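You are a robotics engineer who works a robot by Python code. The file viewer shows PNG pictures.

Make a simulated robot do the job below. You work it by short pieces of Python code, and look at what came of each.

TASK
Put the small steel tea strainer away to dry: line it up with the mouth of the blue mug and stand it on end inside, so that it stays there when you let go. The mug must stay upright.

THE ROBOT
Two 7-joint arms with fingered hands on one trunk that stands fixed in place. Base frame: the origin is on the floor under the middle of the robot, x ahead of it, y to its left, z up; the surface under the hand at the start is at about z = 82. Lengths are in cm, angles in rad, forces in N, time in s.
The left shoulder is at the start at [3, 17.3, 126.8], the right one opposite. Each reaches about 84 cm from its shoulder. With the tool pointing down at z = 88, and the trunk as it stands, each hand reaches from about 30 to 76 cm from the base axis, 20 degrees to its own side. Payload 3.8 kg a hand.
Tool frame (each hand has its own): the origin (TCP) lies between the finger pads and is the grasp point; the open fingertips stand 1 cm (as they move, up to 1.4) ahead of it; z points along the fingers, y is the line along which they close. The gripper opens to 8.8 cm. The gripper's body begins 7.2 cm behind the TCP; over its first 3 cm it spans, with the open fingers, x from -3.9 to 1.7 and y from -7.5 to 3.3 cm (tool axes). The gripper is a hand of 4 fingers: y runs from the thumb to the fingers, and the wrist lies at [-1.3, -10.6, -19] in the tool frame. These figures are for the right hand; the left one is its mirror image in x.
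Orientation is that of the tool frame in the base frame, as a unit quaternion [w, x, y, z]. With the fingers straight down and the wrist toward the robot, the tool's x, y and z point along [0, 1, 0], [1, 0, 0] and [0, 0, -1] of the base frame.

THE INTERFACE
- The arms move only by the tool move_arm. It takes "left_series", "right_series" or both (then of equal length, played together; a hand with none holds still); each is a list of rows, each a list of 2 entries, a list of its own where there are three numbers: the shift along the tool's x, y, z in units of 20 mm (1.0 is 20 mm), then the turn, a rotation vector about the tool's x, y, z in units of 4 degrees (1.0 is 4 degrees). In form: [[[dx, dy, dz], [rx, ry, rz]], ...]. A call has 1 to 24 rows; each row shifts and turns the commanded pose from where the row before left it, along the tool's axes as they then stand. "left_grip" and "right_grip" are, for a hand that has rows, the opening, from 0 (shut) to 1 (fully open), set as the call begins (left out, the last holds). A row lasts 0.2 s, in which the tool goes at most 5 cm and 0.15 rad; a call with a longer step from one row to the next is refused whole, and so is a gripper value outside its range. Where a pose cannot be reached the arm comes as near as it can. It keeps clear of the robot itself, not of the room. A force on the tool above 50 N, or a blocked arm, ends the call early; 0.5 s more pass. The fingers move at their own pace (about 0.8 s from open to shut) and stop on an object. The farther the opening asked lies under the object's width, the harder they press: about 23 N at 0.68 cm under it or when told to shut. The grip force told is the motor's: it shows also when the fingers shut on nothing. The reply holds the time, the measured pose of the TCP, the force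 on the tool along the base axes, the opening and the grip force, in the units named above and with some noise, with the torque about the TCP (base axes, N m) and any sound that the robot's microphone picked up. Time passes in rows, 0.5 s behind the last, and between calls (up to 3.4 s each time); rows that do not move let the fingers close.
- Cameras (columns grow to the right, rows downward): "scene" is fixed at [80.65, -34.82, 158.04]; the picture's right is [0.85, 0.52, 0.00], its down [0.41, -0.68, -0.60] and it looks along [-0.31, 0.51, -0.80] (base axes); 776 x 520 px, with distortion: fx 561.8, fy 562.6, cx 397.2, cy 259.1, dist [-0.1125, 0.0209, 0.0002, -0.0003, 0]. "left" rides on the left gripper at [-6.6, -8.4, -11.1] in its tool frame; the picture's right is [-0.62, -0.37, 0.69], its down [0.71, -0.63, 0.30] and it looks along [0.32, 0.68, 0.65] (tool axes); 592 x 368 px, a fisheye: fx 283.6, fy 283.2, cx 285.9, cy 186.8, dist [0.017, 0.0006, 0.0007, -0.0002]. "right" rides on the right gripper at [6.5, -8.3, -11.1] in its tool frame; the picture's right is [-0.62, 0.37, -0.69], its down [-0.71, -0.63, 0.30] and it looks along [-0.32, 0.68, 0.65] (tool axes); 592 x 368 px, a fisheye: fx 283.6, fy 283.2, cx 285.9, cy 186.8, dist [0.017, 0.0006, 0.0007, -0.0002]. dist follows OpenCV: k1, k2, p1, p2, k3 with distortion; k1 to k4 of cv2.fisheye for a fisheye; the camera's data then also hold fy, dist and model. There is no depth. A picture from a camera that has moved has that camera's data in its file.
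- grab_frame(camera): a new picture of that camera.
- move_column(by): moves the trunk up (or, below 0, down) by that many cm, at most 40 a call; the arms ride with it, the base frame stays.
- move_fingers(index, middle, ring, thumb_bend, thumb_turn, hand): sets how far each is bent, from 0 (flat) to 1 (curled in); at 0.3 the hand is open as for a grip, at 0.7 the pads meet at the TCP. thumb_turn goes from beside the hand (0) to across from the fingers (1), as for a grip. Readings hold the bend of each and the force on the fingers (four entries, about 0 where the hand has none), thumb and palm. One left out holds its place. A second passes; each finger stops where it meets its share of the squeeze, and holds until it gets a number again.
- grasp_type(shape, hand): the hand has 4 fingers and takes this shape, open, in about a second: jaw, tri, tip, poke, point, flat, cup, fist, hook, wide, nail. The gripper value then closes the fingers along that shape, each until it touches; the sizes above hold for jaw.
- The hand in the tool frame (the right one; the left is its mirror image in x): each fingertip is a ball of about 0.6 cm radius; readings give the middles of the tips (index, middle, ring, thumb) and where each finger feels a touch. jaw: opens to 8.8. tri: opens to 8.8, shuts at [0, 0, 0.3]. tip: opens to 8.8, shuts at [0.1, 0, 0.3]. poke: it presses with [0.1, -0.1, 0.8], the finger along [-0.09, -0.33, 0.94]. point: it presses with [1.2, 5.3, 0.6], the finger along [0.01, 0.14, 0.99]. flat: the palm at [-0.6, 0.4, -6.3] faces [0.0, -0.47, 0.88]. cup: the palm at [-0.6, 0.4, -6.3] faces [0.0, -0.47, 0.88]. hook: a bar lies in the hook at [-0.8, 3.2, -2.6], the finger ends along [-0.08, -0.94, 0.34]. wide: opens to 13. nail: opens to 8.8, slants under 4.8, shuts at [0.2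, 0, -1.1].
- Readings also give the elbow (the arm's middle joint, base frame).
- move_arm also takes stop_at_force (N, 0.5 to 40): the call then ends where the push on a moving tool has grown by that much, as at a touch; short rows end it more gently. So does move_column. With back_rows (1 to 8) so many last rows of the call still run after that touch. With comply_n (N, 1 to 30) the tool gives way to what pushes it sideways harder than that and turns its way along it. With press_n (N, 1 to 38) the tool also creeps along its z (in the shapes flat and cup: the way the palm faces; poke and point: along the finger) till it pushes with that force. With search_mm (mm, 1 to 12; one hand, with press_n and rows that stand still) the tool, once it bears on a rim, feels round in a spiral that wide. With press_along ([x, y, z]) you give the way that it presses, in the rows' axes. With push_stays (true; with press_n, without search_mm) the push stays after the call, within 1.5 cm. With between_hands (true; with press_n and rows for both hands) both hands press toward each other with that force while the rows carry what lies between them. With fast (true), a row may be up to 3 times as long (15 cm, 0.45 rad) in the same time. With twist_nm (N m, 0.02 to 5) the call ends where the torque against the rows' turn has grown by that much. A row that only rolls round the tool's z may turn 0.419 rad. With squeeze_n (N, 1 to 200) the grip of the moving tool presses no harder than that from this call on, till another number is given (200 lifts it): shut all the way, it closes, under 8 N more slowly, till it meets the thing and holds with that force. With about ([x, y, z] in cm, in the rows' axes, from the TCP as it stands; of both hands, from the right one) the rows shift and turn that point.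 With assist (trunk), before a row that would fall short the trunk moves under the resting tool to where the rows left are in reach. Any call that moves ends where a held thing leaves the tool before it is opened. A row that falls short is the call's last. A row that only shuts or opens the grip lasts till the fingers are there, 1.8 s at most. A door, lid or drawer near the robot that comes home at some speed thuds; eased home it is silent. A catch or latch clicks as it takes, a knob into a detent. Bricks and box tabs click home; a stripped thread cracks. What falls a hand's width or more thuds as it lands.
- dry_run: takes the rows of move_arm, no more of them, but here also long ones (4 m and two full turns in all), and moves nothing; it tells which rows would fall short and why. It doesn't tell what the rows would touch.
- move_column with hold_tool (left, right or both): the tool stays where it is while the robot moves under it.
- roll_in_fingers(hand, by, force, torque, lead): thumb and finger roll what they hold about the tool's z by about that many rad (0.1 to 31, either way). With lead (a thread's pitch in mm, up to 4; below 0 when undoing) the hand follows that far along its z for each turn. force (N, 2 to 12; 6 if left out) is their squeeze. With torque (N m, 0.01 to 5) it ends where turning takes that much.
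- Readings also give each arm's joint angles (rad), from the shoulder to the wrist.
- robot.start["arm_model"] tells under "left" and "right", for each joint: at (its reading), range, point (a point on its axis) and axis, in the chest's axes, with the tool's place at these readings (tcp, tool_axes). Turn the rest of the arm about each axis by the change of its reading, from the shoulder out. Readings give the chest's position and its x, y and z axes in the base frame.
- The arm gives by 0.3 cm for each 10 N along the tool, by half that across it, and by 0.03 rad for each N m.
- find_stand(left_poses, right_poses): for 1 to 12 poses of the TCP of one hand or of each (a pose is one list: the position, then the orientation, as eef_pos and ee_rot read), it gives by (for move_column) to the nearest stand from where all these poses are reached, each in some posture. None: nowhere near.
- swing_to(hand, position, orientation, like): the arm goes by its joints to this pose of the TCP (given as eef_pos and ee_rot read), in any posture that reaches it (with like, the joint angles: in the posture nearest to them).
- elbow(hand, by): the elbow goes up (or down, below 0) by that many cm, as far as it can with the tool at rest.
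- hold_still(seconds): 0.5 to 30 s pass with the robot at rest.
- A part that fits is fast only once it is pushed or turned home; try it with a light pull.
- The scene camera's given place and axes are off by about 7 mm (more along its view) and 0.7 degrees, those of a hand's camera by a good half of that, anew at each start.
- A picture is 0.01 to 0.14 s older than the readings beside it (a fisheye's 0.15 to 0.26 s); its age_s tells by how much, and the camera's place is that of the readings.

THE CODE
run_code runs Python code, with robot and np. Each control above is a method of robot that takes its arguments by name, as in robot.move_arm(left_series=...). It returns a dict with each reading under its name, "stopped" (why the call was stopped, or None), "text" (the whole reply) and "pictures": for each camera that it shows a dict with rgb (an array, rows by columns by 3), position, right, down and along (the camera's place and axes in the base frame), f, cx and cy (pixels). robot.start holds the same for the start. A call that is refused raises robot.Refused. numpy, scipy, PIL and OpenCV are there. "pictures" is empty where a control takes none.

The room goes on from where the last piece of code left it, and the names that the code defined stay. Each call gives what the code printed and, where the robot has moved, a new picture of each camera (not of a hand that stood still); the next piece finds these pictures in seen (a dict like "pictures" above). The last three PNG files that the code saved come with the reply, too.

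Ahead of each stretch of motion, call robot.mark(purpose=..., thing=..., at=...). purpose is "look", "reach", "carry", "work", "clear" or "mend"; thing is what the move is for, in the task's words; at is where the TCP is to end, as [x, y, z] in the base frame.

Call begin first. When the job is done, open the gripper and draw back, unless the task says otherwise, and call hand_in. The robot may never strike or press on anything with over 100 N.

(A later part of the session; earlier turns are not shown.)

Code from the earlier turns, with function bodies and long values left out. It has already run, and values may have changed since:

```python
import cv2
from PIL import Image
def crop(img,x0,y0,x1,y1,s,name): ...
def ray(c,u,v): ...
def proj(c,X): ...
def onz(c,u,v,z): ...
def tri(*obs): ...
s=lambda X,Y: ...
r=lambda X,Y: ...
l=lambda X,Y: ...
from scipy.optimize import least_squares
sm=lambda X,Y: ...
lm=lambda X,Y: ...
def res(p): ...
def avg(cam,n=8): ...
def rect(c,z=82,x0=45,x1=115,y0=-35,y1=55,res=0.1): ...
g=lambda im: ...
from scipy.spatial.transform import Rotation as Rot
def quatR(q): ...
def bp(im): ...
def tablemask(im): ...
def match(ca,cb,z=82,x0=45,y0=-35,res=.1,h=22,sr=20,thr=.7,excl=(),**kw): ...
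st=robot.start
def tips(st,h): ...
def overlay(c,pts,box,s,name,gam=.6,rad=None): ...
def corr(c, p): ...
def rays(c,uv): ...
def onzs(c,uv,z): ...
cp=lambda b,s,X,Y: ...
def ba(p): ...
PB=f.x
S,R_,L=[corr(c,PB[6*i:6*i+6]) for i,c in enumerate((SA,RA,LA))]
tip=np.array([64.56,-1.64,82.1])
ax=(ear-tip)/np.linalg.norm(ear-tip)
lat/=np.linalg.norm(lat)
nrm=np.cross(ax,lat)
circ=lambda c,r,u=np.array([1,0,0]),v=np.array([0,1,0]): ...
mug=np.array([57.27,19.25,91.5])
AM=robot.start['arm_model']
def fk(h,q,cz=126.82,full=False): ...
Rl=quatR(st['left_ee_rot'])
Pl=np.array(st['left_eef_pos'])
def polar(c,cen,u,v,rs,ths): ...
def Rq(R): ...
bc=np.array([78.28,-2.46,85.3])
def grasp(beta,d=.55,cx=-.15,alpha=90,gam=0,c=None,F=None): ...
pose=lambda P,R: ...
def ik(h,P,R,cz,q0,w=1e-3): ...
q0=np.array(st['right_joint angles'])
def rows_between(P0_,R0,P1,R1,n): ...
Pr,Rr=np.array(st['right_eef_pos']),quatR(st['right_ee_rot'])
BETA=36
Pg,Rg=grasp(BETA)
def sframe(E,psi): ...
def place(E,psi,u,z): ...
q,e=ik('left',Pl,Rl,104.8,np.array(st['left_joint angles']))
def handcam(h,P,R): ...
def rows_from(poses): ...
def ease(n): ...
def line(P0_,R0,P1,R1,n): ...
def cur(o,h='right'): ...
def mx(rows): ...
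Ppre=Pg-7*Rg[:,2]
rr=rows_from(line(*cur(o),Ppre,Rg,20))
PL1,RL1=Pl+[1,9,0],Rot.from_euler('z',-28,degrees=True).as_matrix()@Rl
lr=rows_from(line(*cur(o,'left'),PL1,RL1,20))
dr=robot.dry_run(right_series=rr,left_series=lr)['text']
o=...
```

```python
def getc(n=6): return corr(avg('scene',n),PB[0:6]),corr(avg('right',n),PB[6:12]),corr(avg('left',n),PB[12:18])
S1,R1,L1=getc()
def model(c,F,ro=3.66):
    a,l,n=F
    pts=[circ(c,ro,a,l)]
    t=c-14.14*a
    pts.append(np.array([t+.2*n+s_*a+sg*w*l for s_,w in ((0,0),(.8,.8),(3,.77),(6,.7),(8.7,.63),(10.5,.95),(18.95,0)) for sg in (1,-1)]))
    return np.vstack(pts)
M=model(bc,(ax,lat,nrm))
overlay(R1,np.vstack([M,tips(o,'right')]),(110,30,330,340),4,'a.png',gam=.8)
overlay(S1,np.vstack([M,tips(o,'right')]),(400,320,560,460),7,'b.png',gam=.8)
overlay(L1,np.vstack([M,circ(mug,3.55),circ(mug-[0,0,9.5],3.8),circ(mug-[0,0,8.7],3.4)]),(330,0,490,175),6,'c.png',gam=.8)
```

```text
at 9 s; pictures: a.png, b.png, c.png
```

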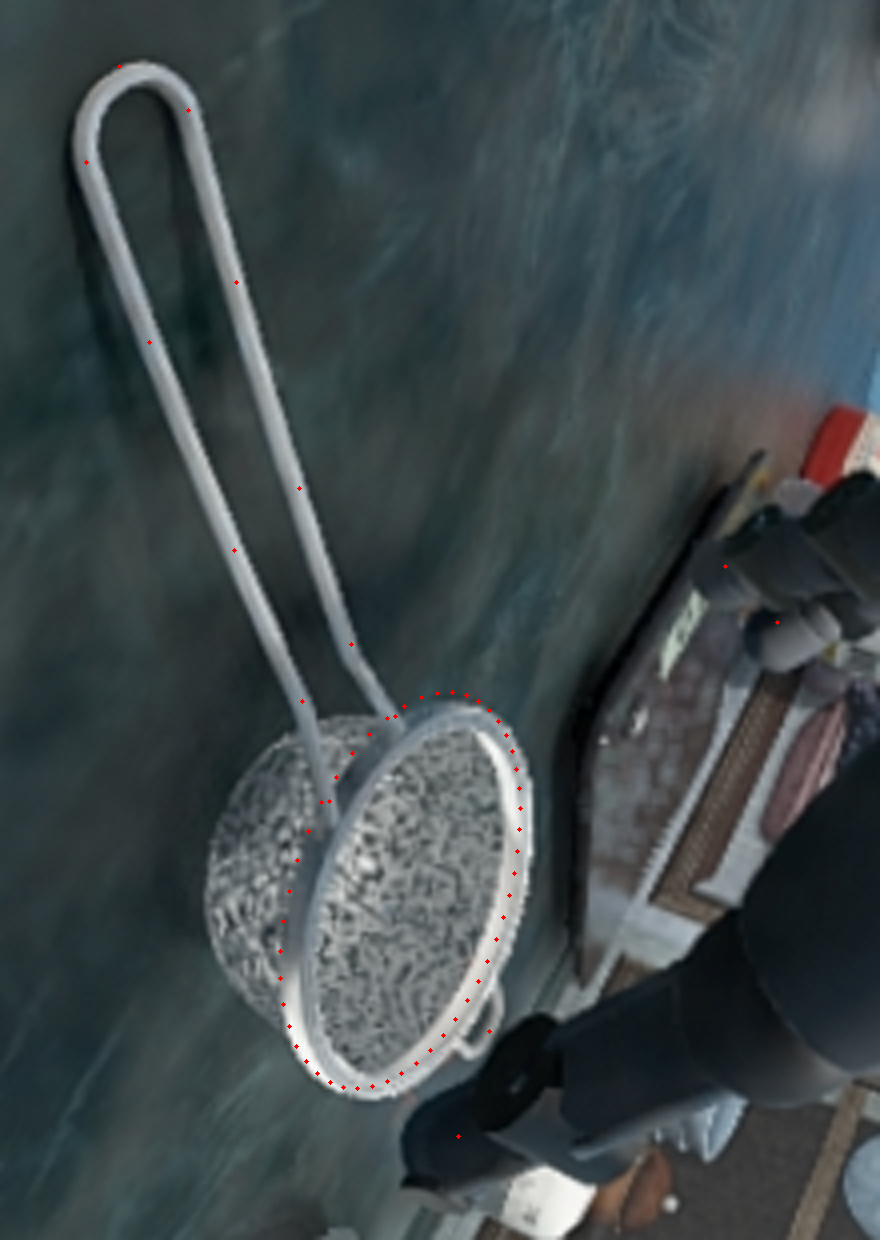

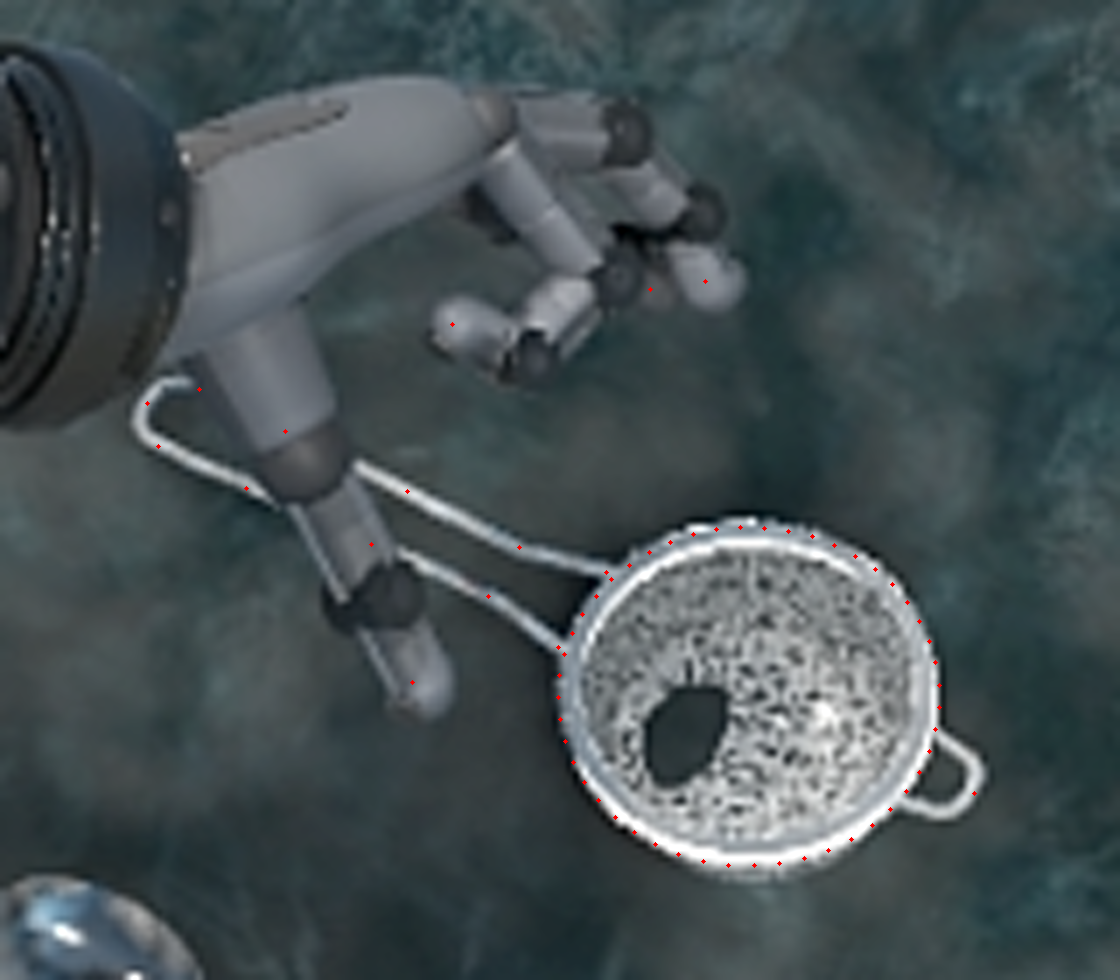

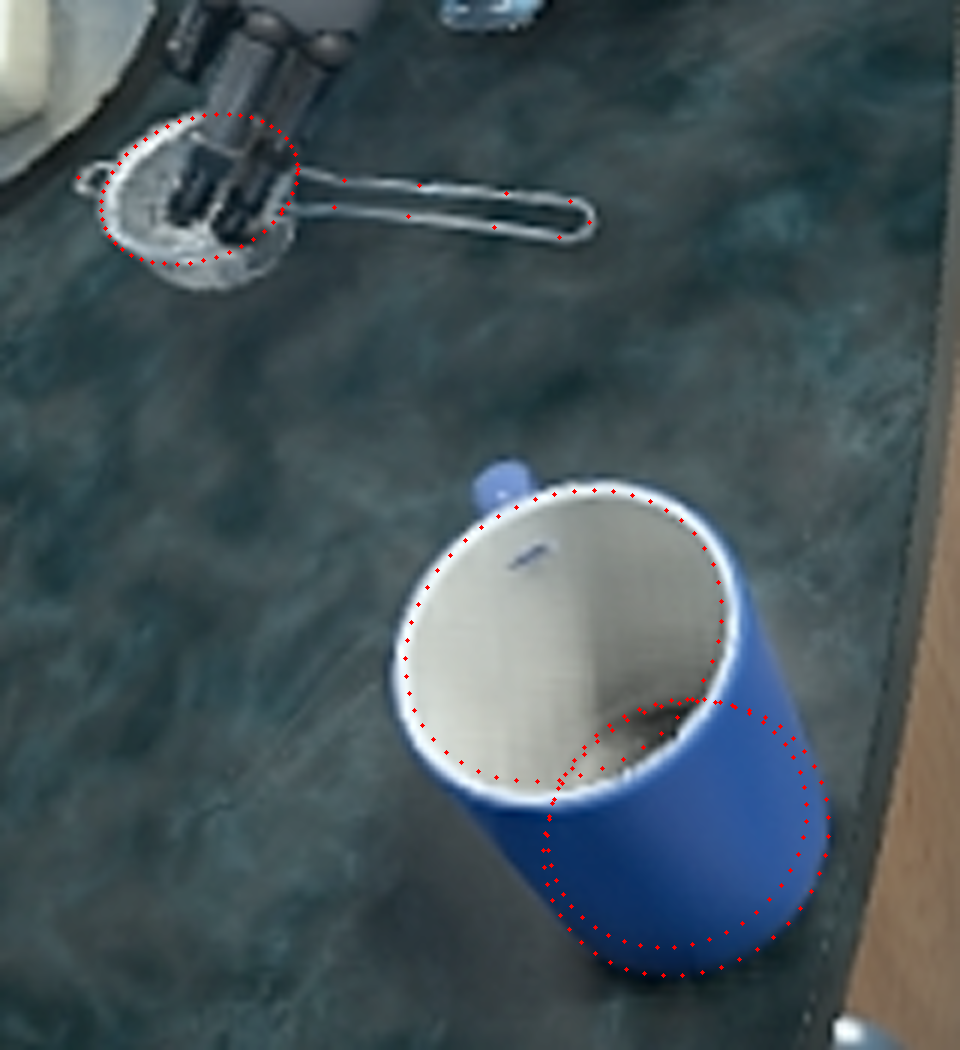

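```python
def toolview(c,P,R,box,s,mirror=False,xpl=0.6,name=None):
    ys=np.arange(-7.5,7.5,.025);zs=np.arange(-9,2,.025);Y,Z=np.meshgrid(ys,zs)
    X=P+np.stack([np.full(Y.size,-xpl if mirror else xpl),Y.ravel(),Z.ravel()],1)@R.T
    uv=proj(c,X).astype(np.float32)
    im=cv2.remap((255*(c['rgb']/255.)**.55).astype(np.uint8),uv[:,0].reshape(Y.shape),uv[:,1].reshape(Y.shape),cv2.INTER_CUBIC)
    for y in (-3.68,0,3.68): cv2.line(im,(int((y+7.5)*40),0),(int((y+7.5)*40),440),(255,0,0),1)
    for z in (0,-1,-2): cv2.line(im,(0,int((z+9)*40)),(600,int((z+9)*40)),(255,255,0),1)
    return cv2.resize(im,None,fx=1.5,fy=1.5)
P1,R1t=cur(o)
v=[toolview(S,Pl,Rl,None,1,True,.6),toolview(S1,P1,R1t,None,1,False,-.8),toolview(R1,P1,R1t,None,1,False,.65),toolview(S1,P1,R1t,None,1,False,0)]
Image.fromarray(np.vstack([np.hstack(v[:2]),np.hstack(v[2:])])).save('a.png')
```

```text
at 9 s; pictures: a.png
```

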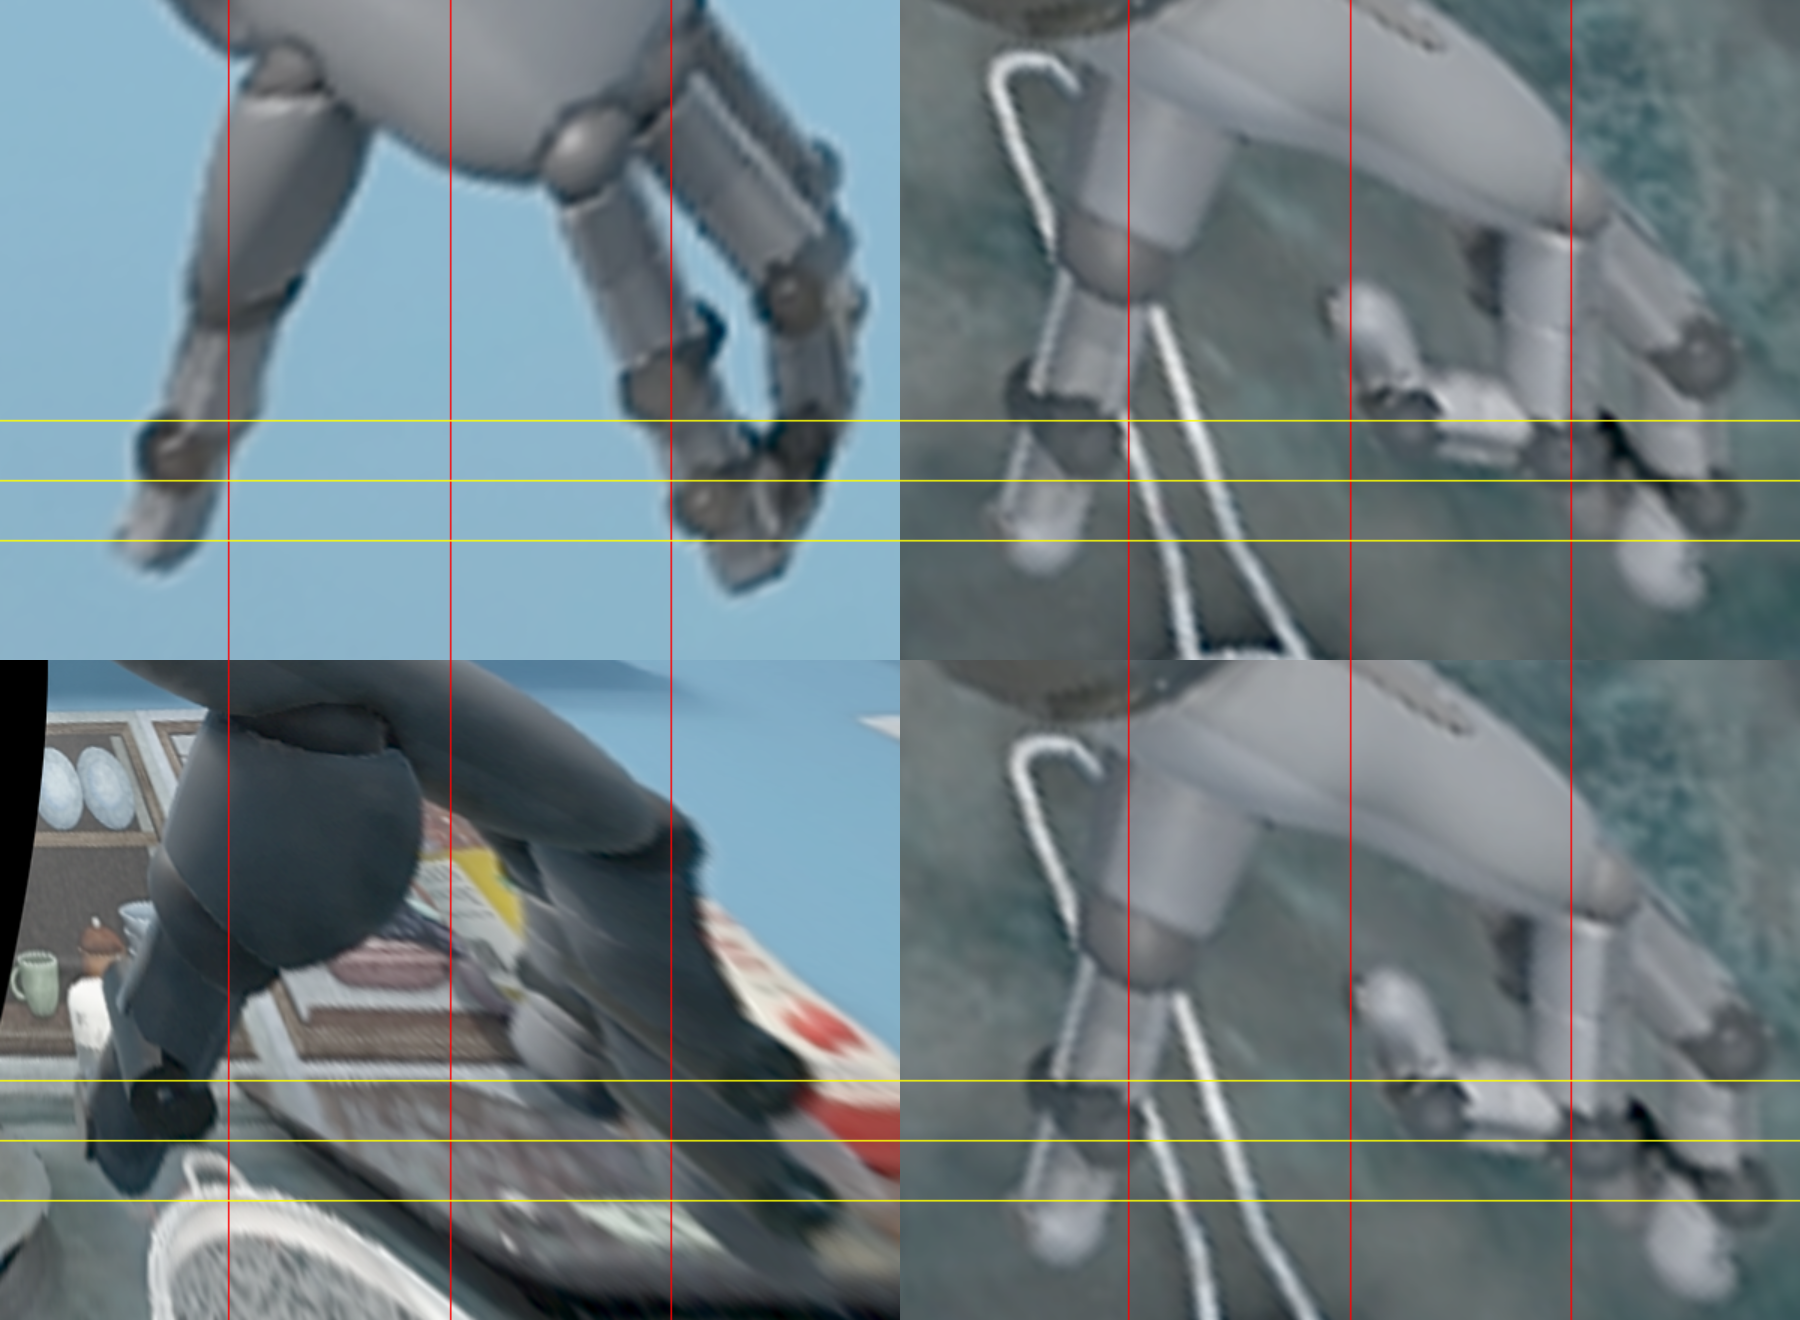

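View /workdir/runs/start0/a.png

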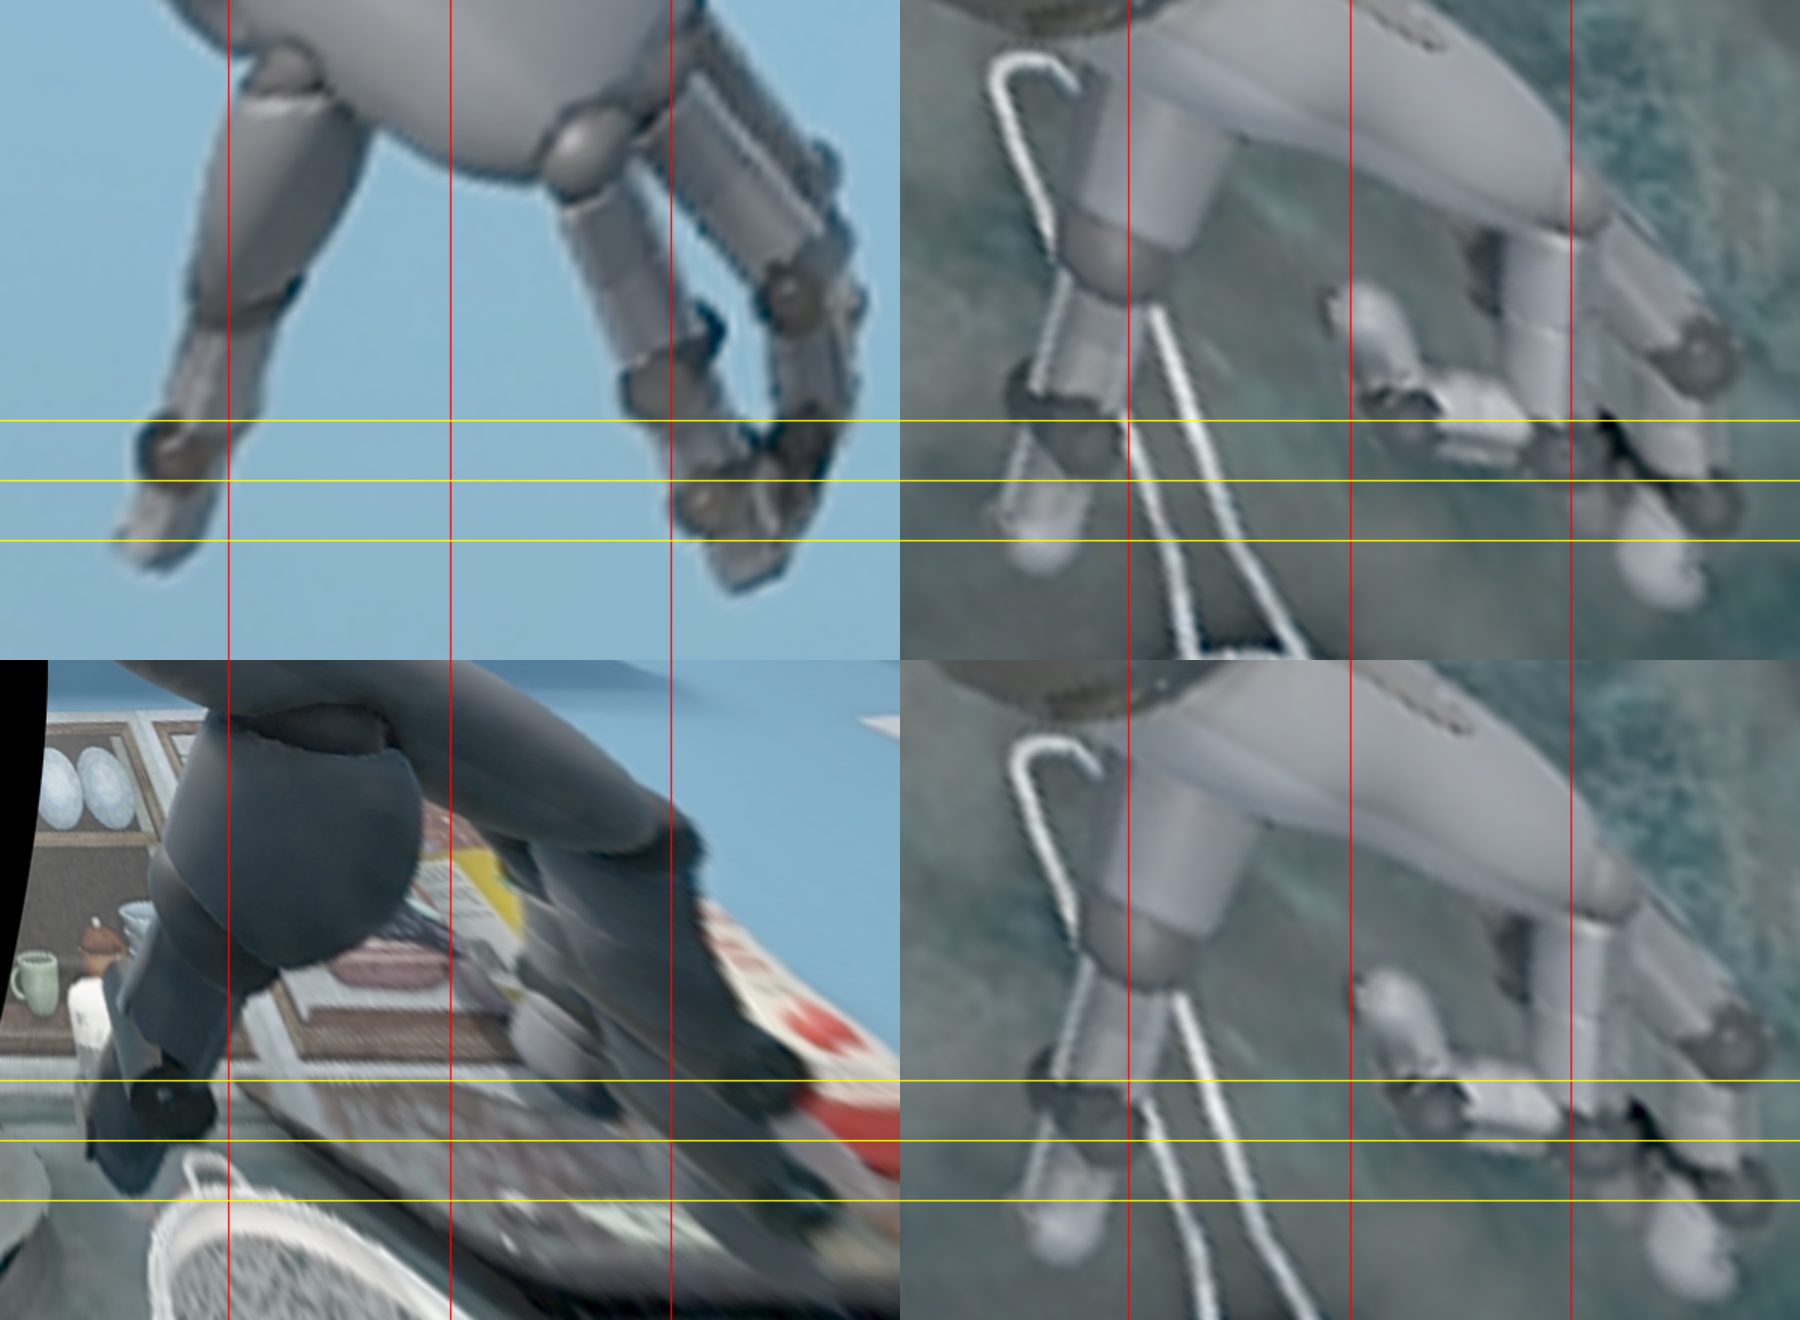

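```python
bc=np.array([78.35,-2.52,85.38])
Pg,Rg=grasp(BETA,d=.45,cx=-.05);Pg=Pg+.17*Rg[:,1]
print(Pg)
rr=rows_from(line(*cur(o),Pg,Rg,10))
dr=robot.dry_run(right_series=rr)['text'];print(dr)
if 'fall short' not in dr:
    robot.mark(purpose='reach',thing='small steel tea strainer',at=[float(v) for v in Pg])
    o=robot.move_arm(right_series=rr,stop_at_force=6);print(o['text'])
    S1,R1,L1=getc(4);M=model(bc,(ax,lat,nrm))
    overlay(R1,np.vstack([M,tips(o,'right')]),(110,130,350,368),4,'a.png',gam=.7)
    overlay(S1,np.vstack([M,tips(o,'right')]),(420,340,570,470),7,'b.png',gam=.8)
    overlay(L1,np.vstack([M,tips(o,'right')]),(325,0,440,70),9,'c.png',gam=.8)
```

```text
[78.67169801 -2.36778002 85.05252562]
every row is in reach
right fingertips at the last pose, as now bent (base frame): [[78.7, 2.5, 84.5], [79.6, 2.6, 85.5], [76.5, -2.9, 89.8], [78.5, -7.4, 85.1]]
t: 12.4
left_eef_pos: [52.22, 38.1, 108.95]
left_ee_rot: [-0.001, 0.858, 0.513, 0.0]
left_ft_force: [0.2, 0.2, -0.2]
left_torque: [0.0, 0.02, -0.03]
left_finger_gap: 8.73
left_gripper_force: 0.0
left_shape: jaw
left_bend: [0.3, 0.3, 0.3, 0.3, 0.97]
left_finger forces: [0.1, 0.1, 0.0, 0.0, 0.0, 0.0]
left_fingertips: [[-0.48, 4.89, 0.22], [0.88, 4.99, 0.29], [2.27, 5.0, -0.06], [0.01, -4.97, 0.08]]
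left_joint angles: [0.466, 0.34, 0.086, 1.29, 0.201, 0.997, -1.051]
left_elbow: [15.94, 33.1, 130.41]
right_eef_pos: [78.58, -2.38, 85.12]
right_ee_rot: [0.423, 0.025, 0.906, -0.011]
right_ft_force: [0.2, 0.6, -0.5]
right_torque: [0.0, 0.01, 0.0]
right_finger_gap: 8.65
right_gripper_force: 0.1
right_shape: tri
right_bend: [0.31, 0.3, 0.95, 0.3, 0.97]
right_finger forces: [0.1, 0.0, 0.0, 0.1, 0.0, 0.1]
right_fingertips: [[0.65, 4.83, 0.21], [-0.75, 5.03, 0.3], [-2.11, -0.57, -4.59], [-0.06, -5.03, 0.08]]
right_joint angles: [-0.141, 1.489, -0.442, 0.485, -1.906, -0.62, 0.604]
right_elbow: [35.15, -14.15, 105.48]
right joints allow a turn about the tool's z of: [0.349, 0.0]
trunk travel left (down, up): [-5.5, 53.5]
chest position: [0.05, -0.0, 104.86]
chest axes: [[1.0, 0.0, -0.0004], [0.0, 1.0, -0.0001], [0.0004, 0.0001, 1.0]]
at 12 s; pictures: scene, right, a.png, b.png, c.png
```

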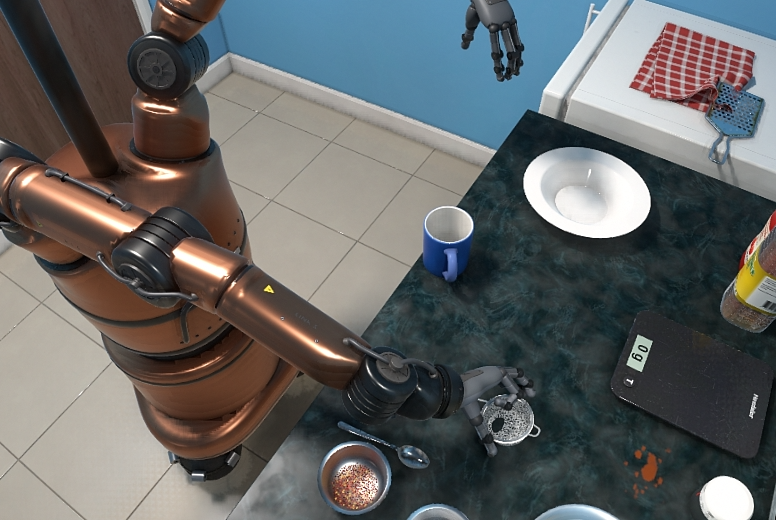

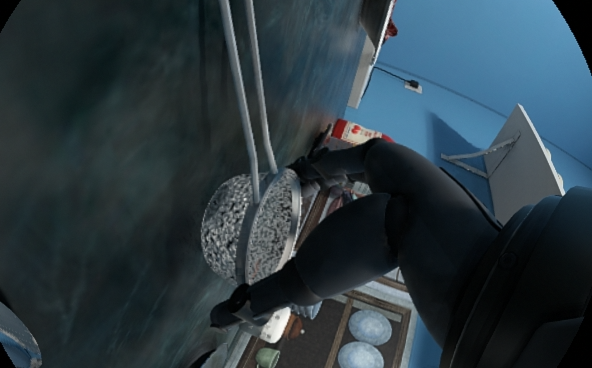

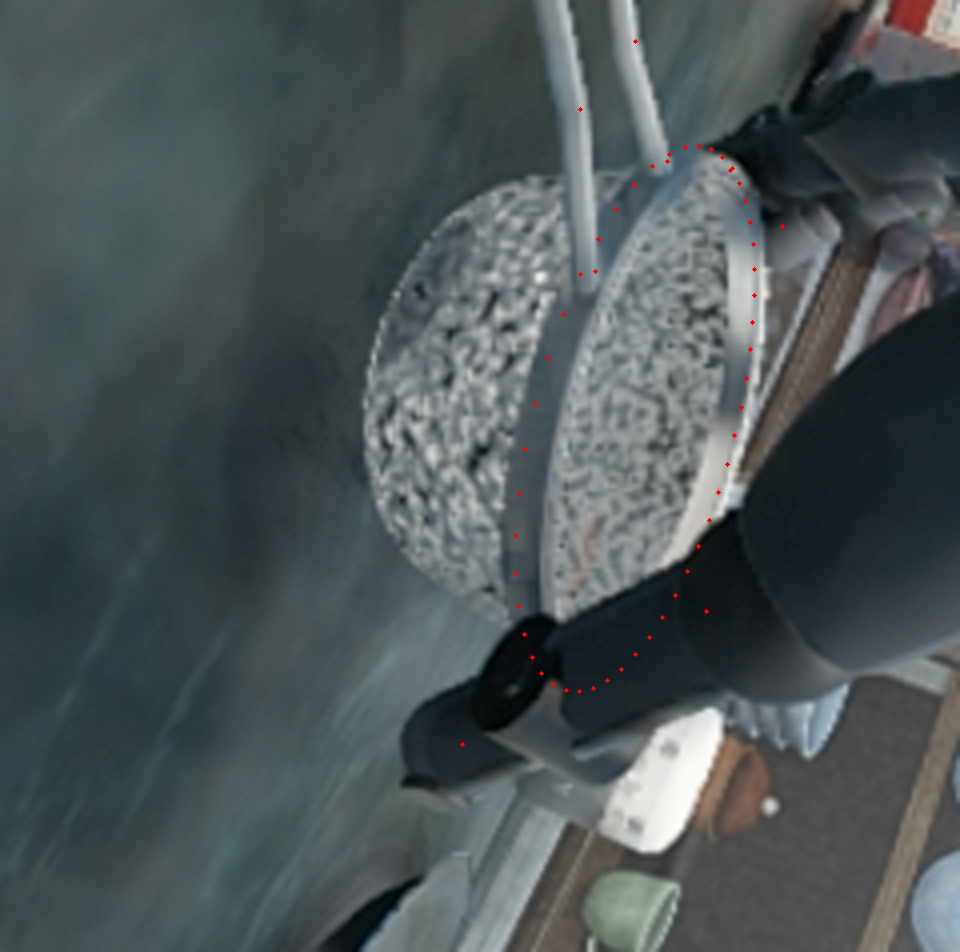

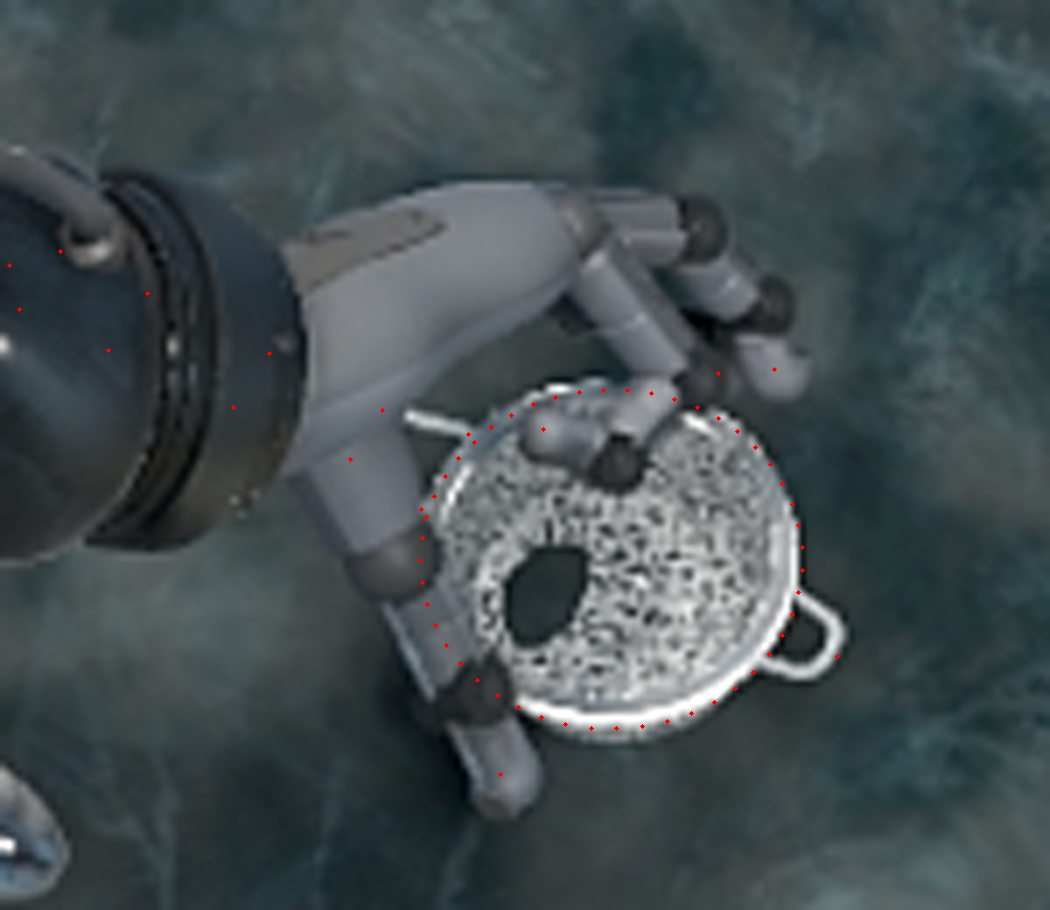

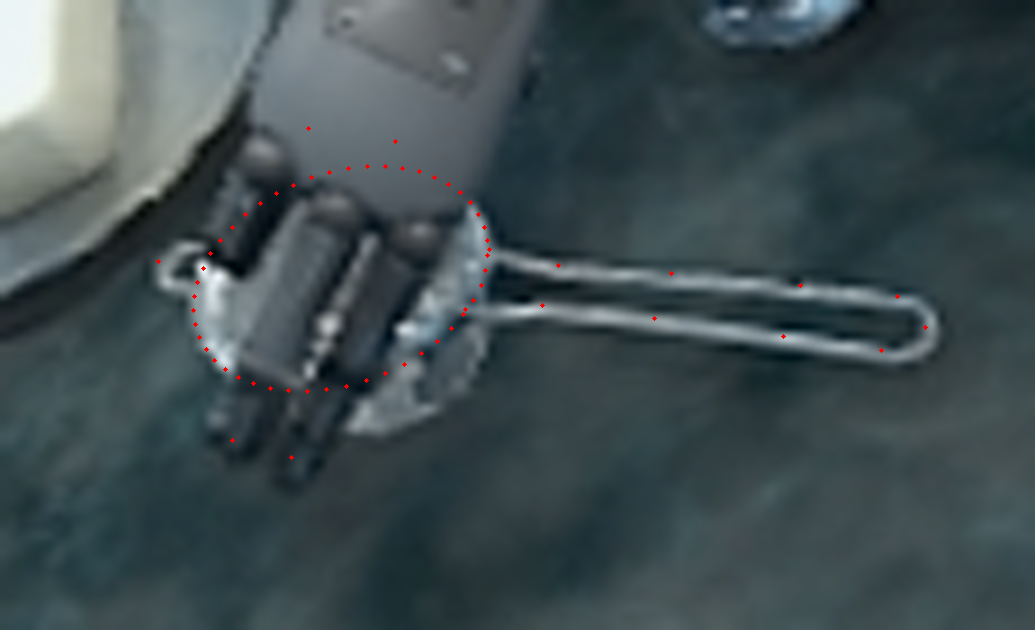

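```python
Z=[[0,0,0],[0,0,0]]
robot.mark(purpose='reach',thing='small steel tea strainer',at=[float(v) for v in Pg])
o=robot.move_arm(right_series=[Z]*3,right_grip=0.0,squeeze_n=9)
def rtxt(o): print('\n'.join(l for l in o['text'].split('\n') if not l.startswith(('left','chest','trunk'))),'\nstopped:',o['stopped'])
rtxt(o)
S1,R1,L1=getc(4)
overlay(R1,np.vstack([M,tips(o,'right')]),(110,0,350,368),3,'a.png',gam=.7)
overlay(S1,np.vstack([M,tips(o,'right')]),(420,340,570,470),7,'b.png',gam=.8)
overlay(L1,np.vstack([M,tips(o,'right')]),(325,0,440,70),9,'c.png',gam=.8)
```

```text
t: 14.3
right_eef_pos: [78.61, -2.37, 85.17]
right_ee_rot: [0.423, 0.025, 0.906, -0.011]
right_ft_force: [-0.4, 0.1, 0.0]
right_mean force: [-0.14, 0.08, -0.1]
right_torque: [0.01, 0.0, 0.01]
right_finger_gap: 5.63
right_gripper_force: 9.1
right_shape: tri
right_bend: [0.45, 0.44, 0.98, 0.44, 0.99]
right_finger forces: [5.5, 3.7, 0.0, 0.0, 9.2, 0.1]
right_fingertips: [[0.72, 3.33, 0.32], [-0.86, 3.45, 0.34], [-2.12, -0.61, -5.05], [-0.03, -3.46, 0.25]]
right_touch: [[0.63, 2.93, 0.34], [-0.69, 3.07, 0.11], -, [-0.04, -3.17, 0.05]]
right_joint angles: [-0.141, 1.491, -0.443, 0.48, -1.908, -0.621, 0.609]
right_elbow: [35.15, -14.15, 105.48]
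right joints allow a turn about the tool's z of: [0.349, 0.0] 
stopped: None
at 14 s; pictures: scene, right, a.png, b.png, c.png
```

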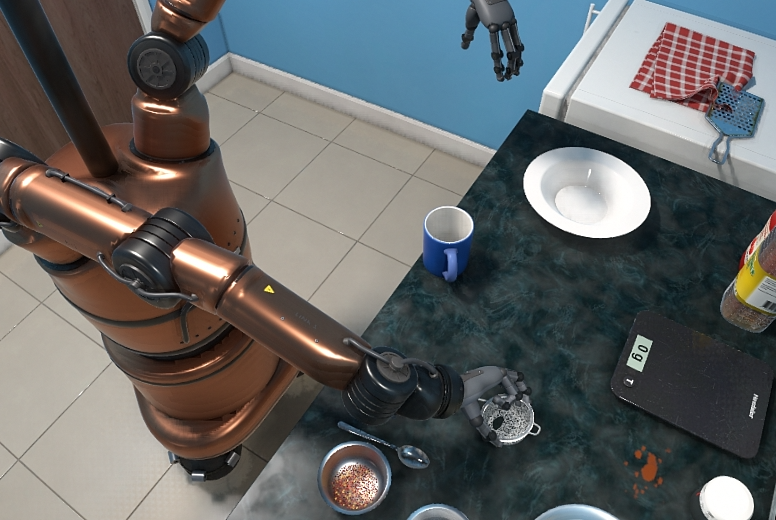

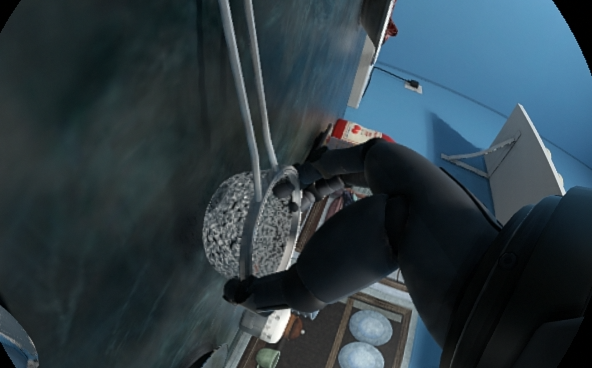

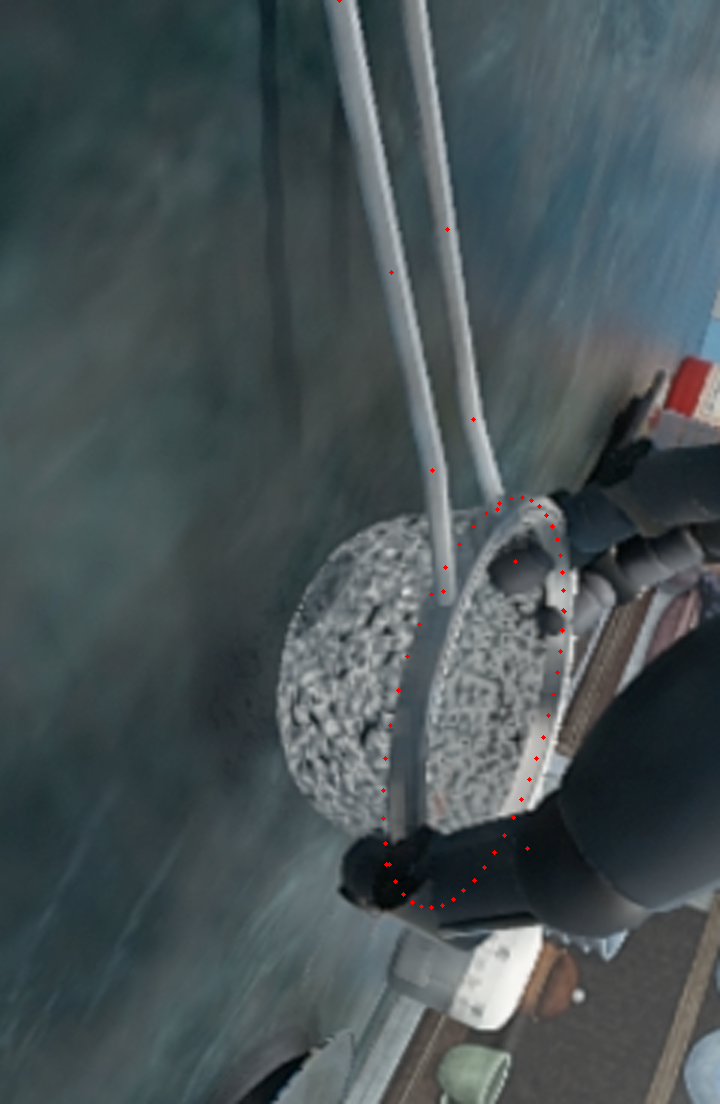

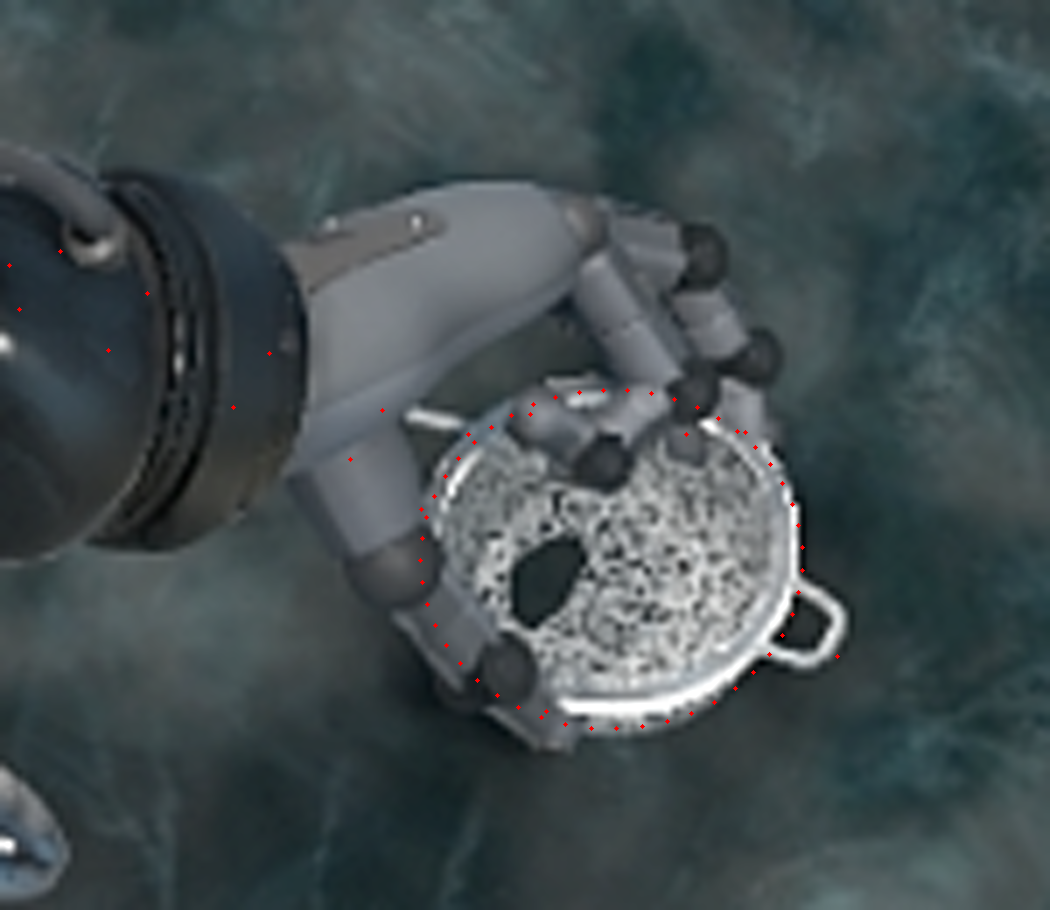

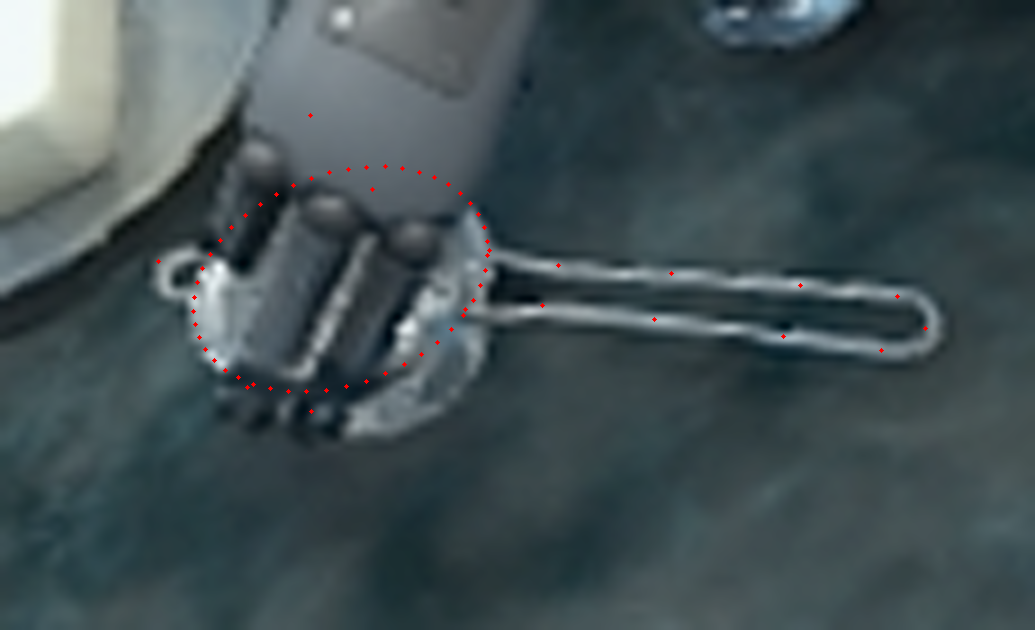

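```python
Pc,Rc=cur(o)
# strainer frame in the tool frame
F0=np.stack([ax,lat,nrm],1)
F_t=Rc.T@F0; tip_t=Rc.T@(tip+[0,.02,0]-Pc)
print(F_t.round(3),tip_t.round(2))
def tool_for(tipw,E,psi):
    F=np.stack(sframe(E,psi),1);R=F@F_t.T;return np.array(tipw)-R@tip_t,R
def mugpt(u,z,psi): return np.array([mug[0]+u*np.cos(np.radians(psi)),mug[1]+u*np.sin(np.radians(psi)),z])
qn=np.array(o['right_joint angles'])
for psi in (0,-12,-25):
    keys=[(Pc,Rc),tool_for(tip+[-1.5,1,4],22,-4),tool_for([60,8,92],55,psi/2),tool_for(mugpt(0,94,psi),92,psi),tool_for(mugpt(-.6,88,psi),98,psi),tool_for(mugpt(-1.25,82.8,psi),103.5,psi)]
    q=qn.copy();print('psi',psi)
    for P,R in keys[1:]:
        q,e=ik('right',P,R,104.86,q);pts=fk('right',q,104.86,True)[2]
        print(P.round(1),q.round(2),round(e,3),'elbow',pts[3].round(0),'wrist',pts[5].round(0),'cam',(P+R@[6.5,-8.3,-11.1]).round(1))
    rr=sum([rows_between(*a,*b,4) for a,b in zip(keys[:-1],keys[1:])],[])
    print(robot.dry_run(right_series=rr)['text'])
```

```text
[[-0.809  0.    -0.588]
 [-0.001  1.     0.002]
 [ 0.588  0.002 -0.809]] [11.39 -0.02 -8.82]
psi 0
[76.5 -1.5 91.1] [-0.21  1.19 -0.27  1.01 -1.52 -0.45 -0.05] 0.0 elbow [ 34. -15. 115.] wrist [ 60. -11. 102.] cam [63.1 -8.9 91.4]
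[ 68.6   8.  103.5] [-0.62  1.   -0.49  1.57 -0.43 -0.92 -1.22] 0.0 elbow [ 28.  -8. 124.] wrist [ 50.  -3. 104.] cam [57.6 -0.3 96.8]
[ 57.2  19.3 108.4] [-0.86  1.19 -0.46  1.67 -0.06 -1.56 -1.82] 0.0 elbow [ 25.   1. 121.] wrist [41.  9. 98.] cam [52.5 11.  96.5]
[ 55.1  19.3 102.3] [-0.82  1.37 -0.45  1.62 -0.03 -1.77 -1.88] 0.0 elbow [ 26.   3. 116.] wrist [41.  9. 90.] cam [51.6 11.  89.9]
[53.1 19.3 96.9] [-0.79  1.55 -0.44  1.52 -0.01 -1.92 -1.95] 0.0 elbow [ 27.   4. 110.] wrist [40.  9. 83.] cam [50.8 11.  84.2]
every row is in reach
right fingertips at the last pose, as now bent (base frame): [[54.0, 22.6, 96.8], [52.8, 22.7, 97.8], [48.4, 18.7, 94.6], [53.4, 15.8, 97.3]]
psi -12
[76.5 -1.5 91.1] [-0.21  1.19 -0.27  1.01 -1.52 -0.45 -0.05] 0.0 elbow [ 34. -15. 115.] wrist [ 60. -11. 102.] cam [63.1 -8.9 91.4]
[ 68.6   7.1 103.5] [-0.61  0.98 -0.43  1.61 -0.27 -0.89 -1.38] 0.0 elbow [ 27.  -8. 124.] wrist [ 49.  -1. 104.] cam [56.8  0.  96.8]
[ 57.2  19.3 108.4] [-0.91  1.21 -0.42  1.64  0.19 -1.51 -1.98] 0.0 elbow [ 23.   2. 121.] wrist [40. 12. 98.] cam [50.9 12.1 96.5]
[ 55.1  19.7 102.3] [-0.89  1.4  -0.41  1.58  0.21 -1.71 -2.02] 0.0 elbow [ 24.   5. 115.] wrist [39. 12. 90.] cam [50.  12.3 89.9]
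[53.2 20.2 96.9] [-0.87  1.59 -0.42  1.47  0.23 -1.84 -2.06] 0.0 elbow [ 25.   6. 110.] wrist [38. 13. 83.] cam [49.2 12.5 84.2]
every row is in reach
right fingertips at the last pose, as now bent (base frame): [[54.7, 23.3, 96.8], [53.7, 23.6, 97.8], [48.5, 20.6, 94.6], [52.8, 16.7, 97.3]]
psi -25
[76.5 -1.5 91.1] [-0.21  1.19 -0.27  1.01 -1.52 -0.45 -0.05] 0.0 elbow [ 34. -15. 115.] wrist [ 60. -11. 102.] cam [63.1 -8.9 91.4]
[ 68.4   6.2 103.5] [-0.79  1.06 -0.66  1.63 -0.07 -0.89 -1.3 ] 0.0 elbow [ 25.  -4. 124.] wrist [ 48.  -0. 104.] cam [55.9  0.4 96.8]
[ 57.2  19.3 108.4] [-1.11  1.34 -0.61  1.54  0.6  -1.39 -2.02] 0.0 elbow [ 19.   7. 119.] wrist [38. 16. 98.] cam [49.4 13.8 96.5]
[ 55.3  20.2 102.3] [-1.08  1.52 -0.58  1.47  0.63 -1.56 -2.05] 0.0 elbow [ 20.   9. 113.] wrist [38. 17. 90.] cam [48.7 14.1 89.9]
[53.5 21.1 96.9] [-1.03  1.69 -0.54  1.35  0.64 -1.68 -2.12] 0.0 elbow [ 21.  10. 107.] wrist [37. 17. 83.] cam [47.9 14.5 84.2]
every row is in reach
right fingertips at the last pose, as now bent (base frame): [[55.7, 23.8, 96.8], [54.7, 24.3, 97.8], [49.0, 22.6, 94.6], [52.3, 17.8, 97.3]]
at 14 s; pictures: scene
```

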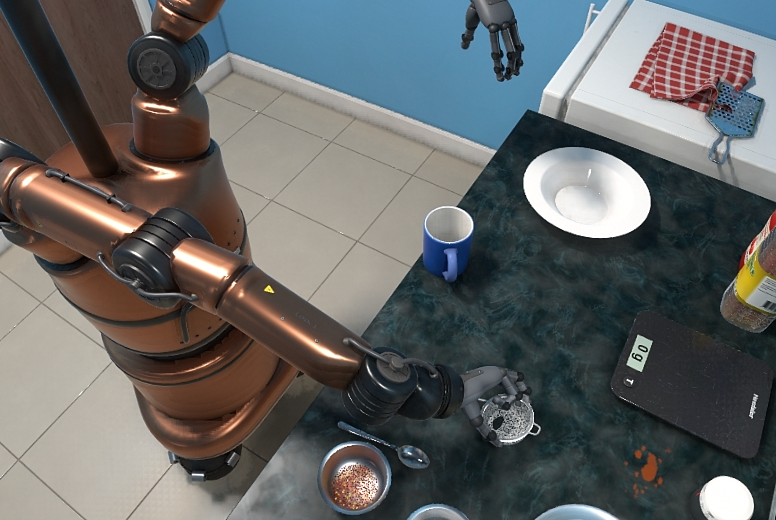

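```python
PSI=-20
P1,R1t=tool_for(tip+[-1.2,1,4.5],22,-4)
rr=rows_from(line(Pc,Rc,P1,R1t,8));print(mx(rr))
robot.mark(purpose='carry',thing='small steel tea strainer',at=[float(v) for v in P1])
o=robot.move_arm(right_series=rr,squeeze_n=6.5);rtxt(o)
def held(o):
    P,R=cur(o);F=R@F_t;t=P+R@tip_t;return model(t+14.14*F[:,0]-.1*F[:,2],tuple(F.T))
S1,R1,L1=getc(4);M=held(o)
overlay(R1,np.vstack([M,tips(o,'right')]),(110,0,350,368),3,'a.png',gam=.7)
overlay(S1,np.vstack([M,tips(o,'right')]),(400,300,570,450),6,'b.png',gam=.8)
overlay(L1,np.vstack([M,tips(o,'right')]),(300,0,440,70),9,'c.png',gam=.8)
```

```text
(np.float64(1.26), np.float64(0.026))
t: 16.3
right_eef_pos: [76.98, -1.51, 91.56]
right_ee_rot: [0.481, 0.033, 0.876, -0.017]
right_ft_force: [-0.1, -0.9, 0.3]
right_torque: [0.02, 0.02, 0.03]
right_finger_gap: 5.63
right_gripper_force: 6.4
right_shape: tri
right_bend: [0.45, 0.44, 1.0, 0.44, 0.99]
right_finger forces: [4.5, 2.5, 0.0, 0.1, 7.0, 0.0]
right_fingertips: [[0.72, 3.33, 0.32], [-0.86, 3.45, 0.34], [-2.04, -0.46, -5.55], [0.0, -3.6, 0.28]]
right_touch: [[0.69, 2.91, 0.3], [-0.63, 3.09, 0.11], -, [-0.04, -3.18, 0.0]]
right_joint angles: [-0.185, 1.189, -0.209, 0.962, -1.658, -0.417, 0.058]
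right_elbow: [33.81, -16.1, 114.85]
right joints allow a turn about the tool's z of: [2.793, -0.698] 
stopped: None
at 16 s; pictures: scene, right, a.png, b.png, c.png
```

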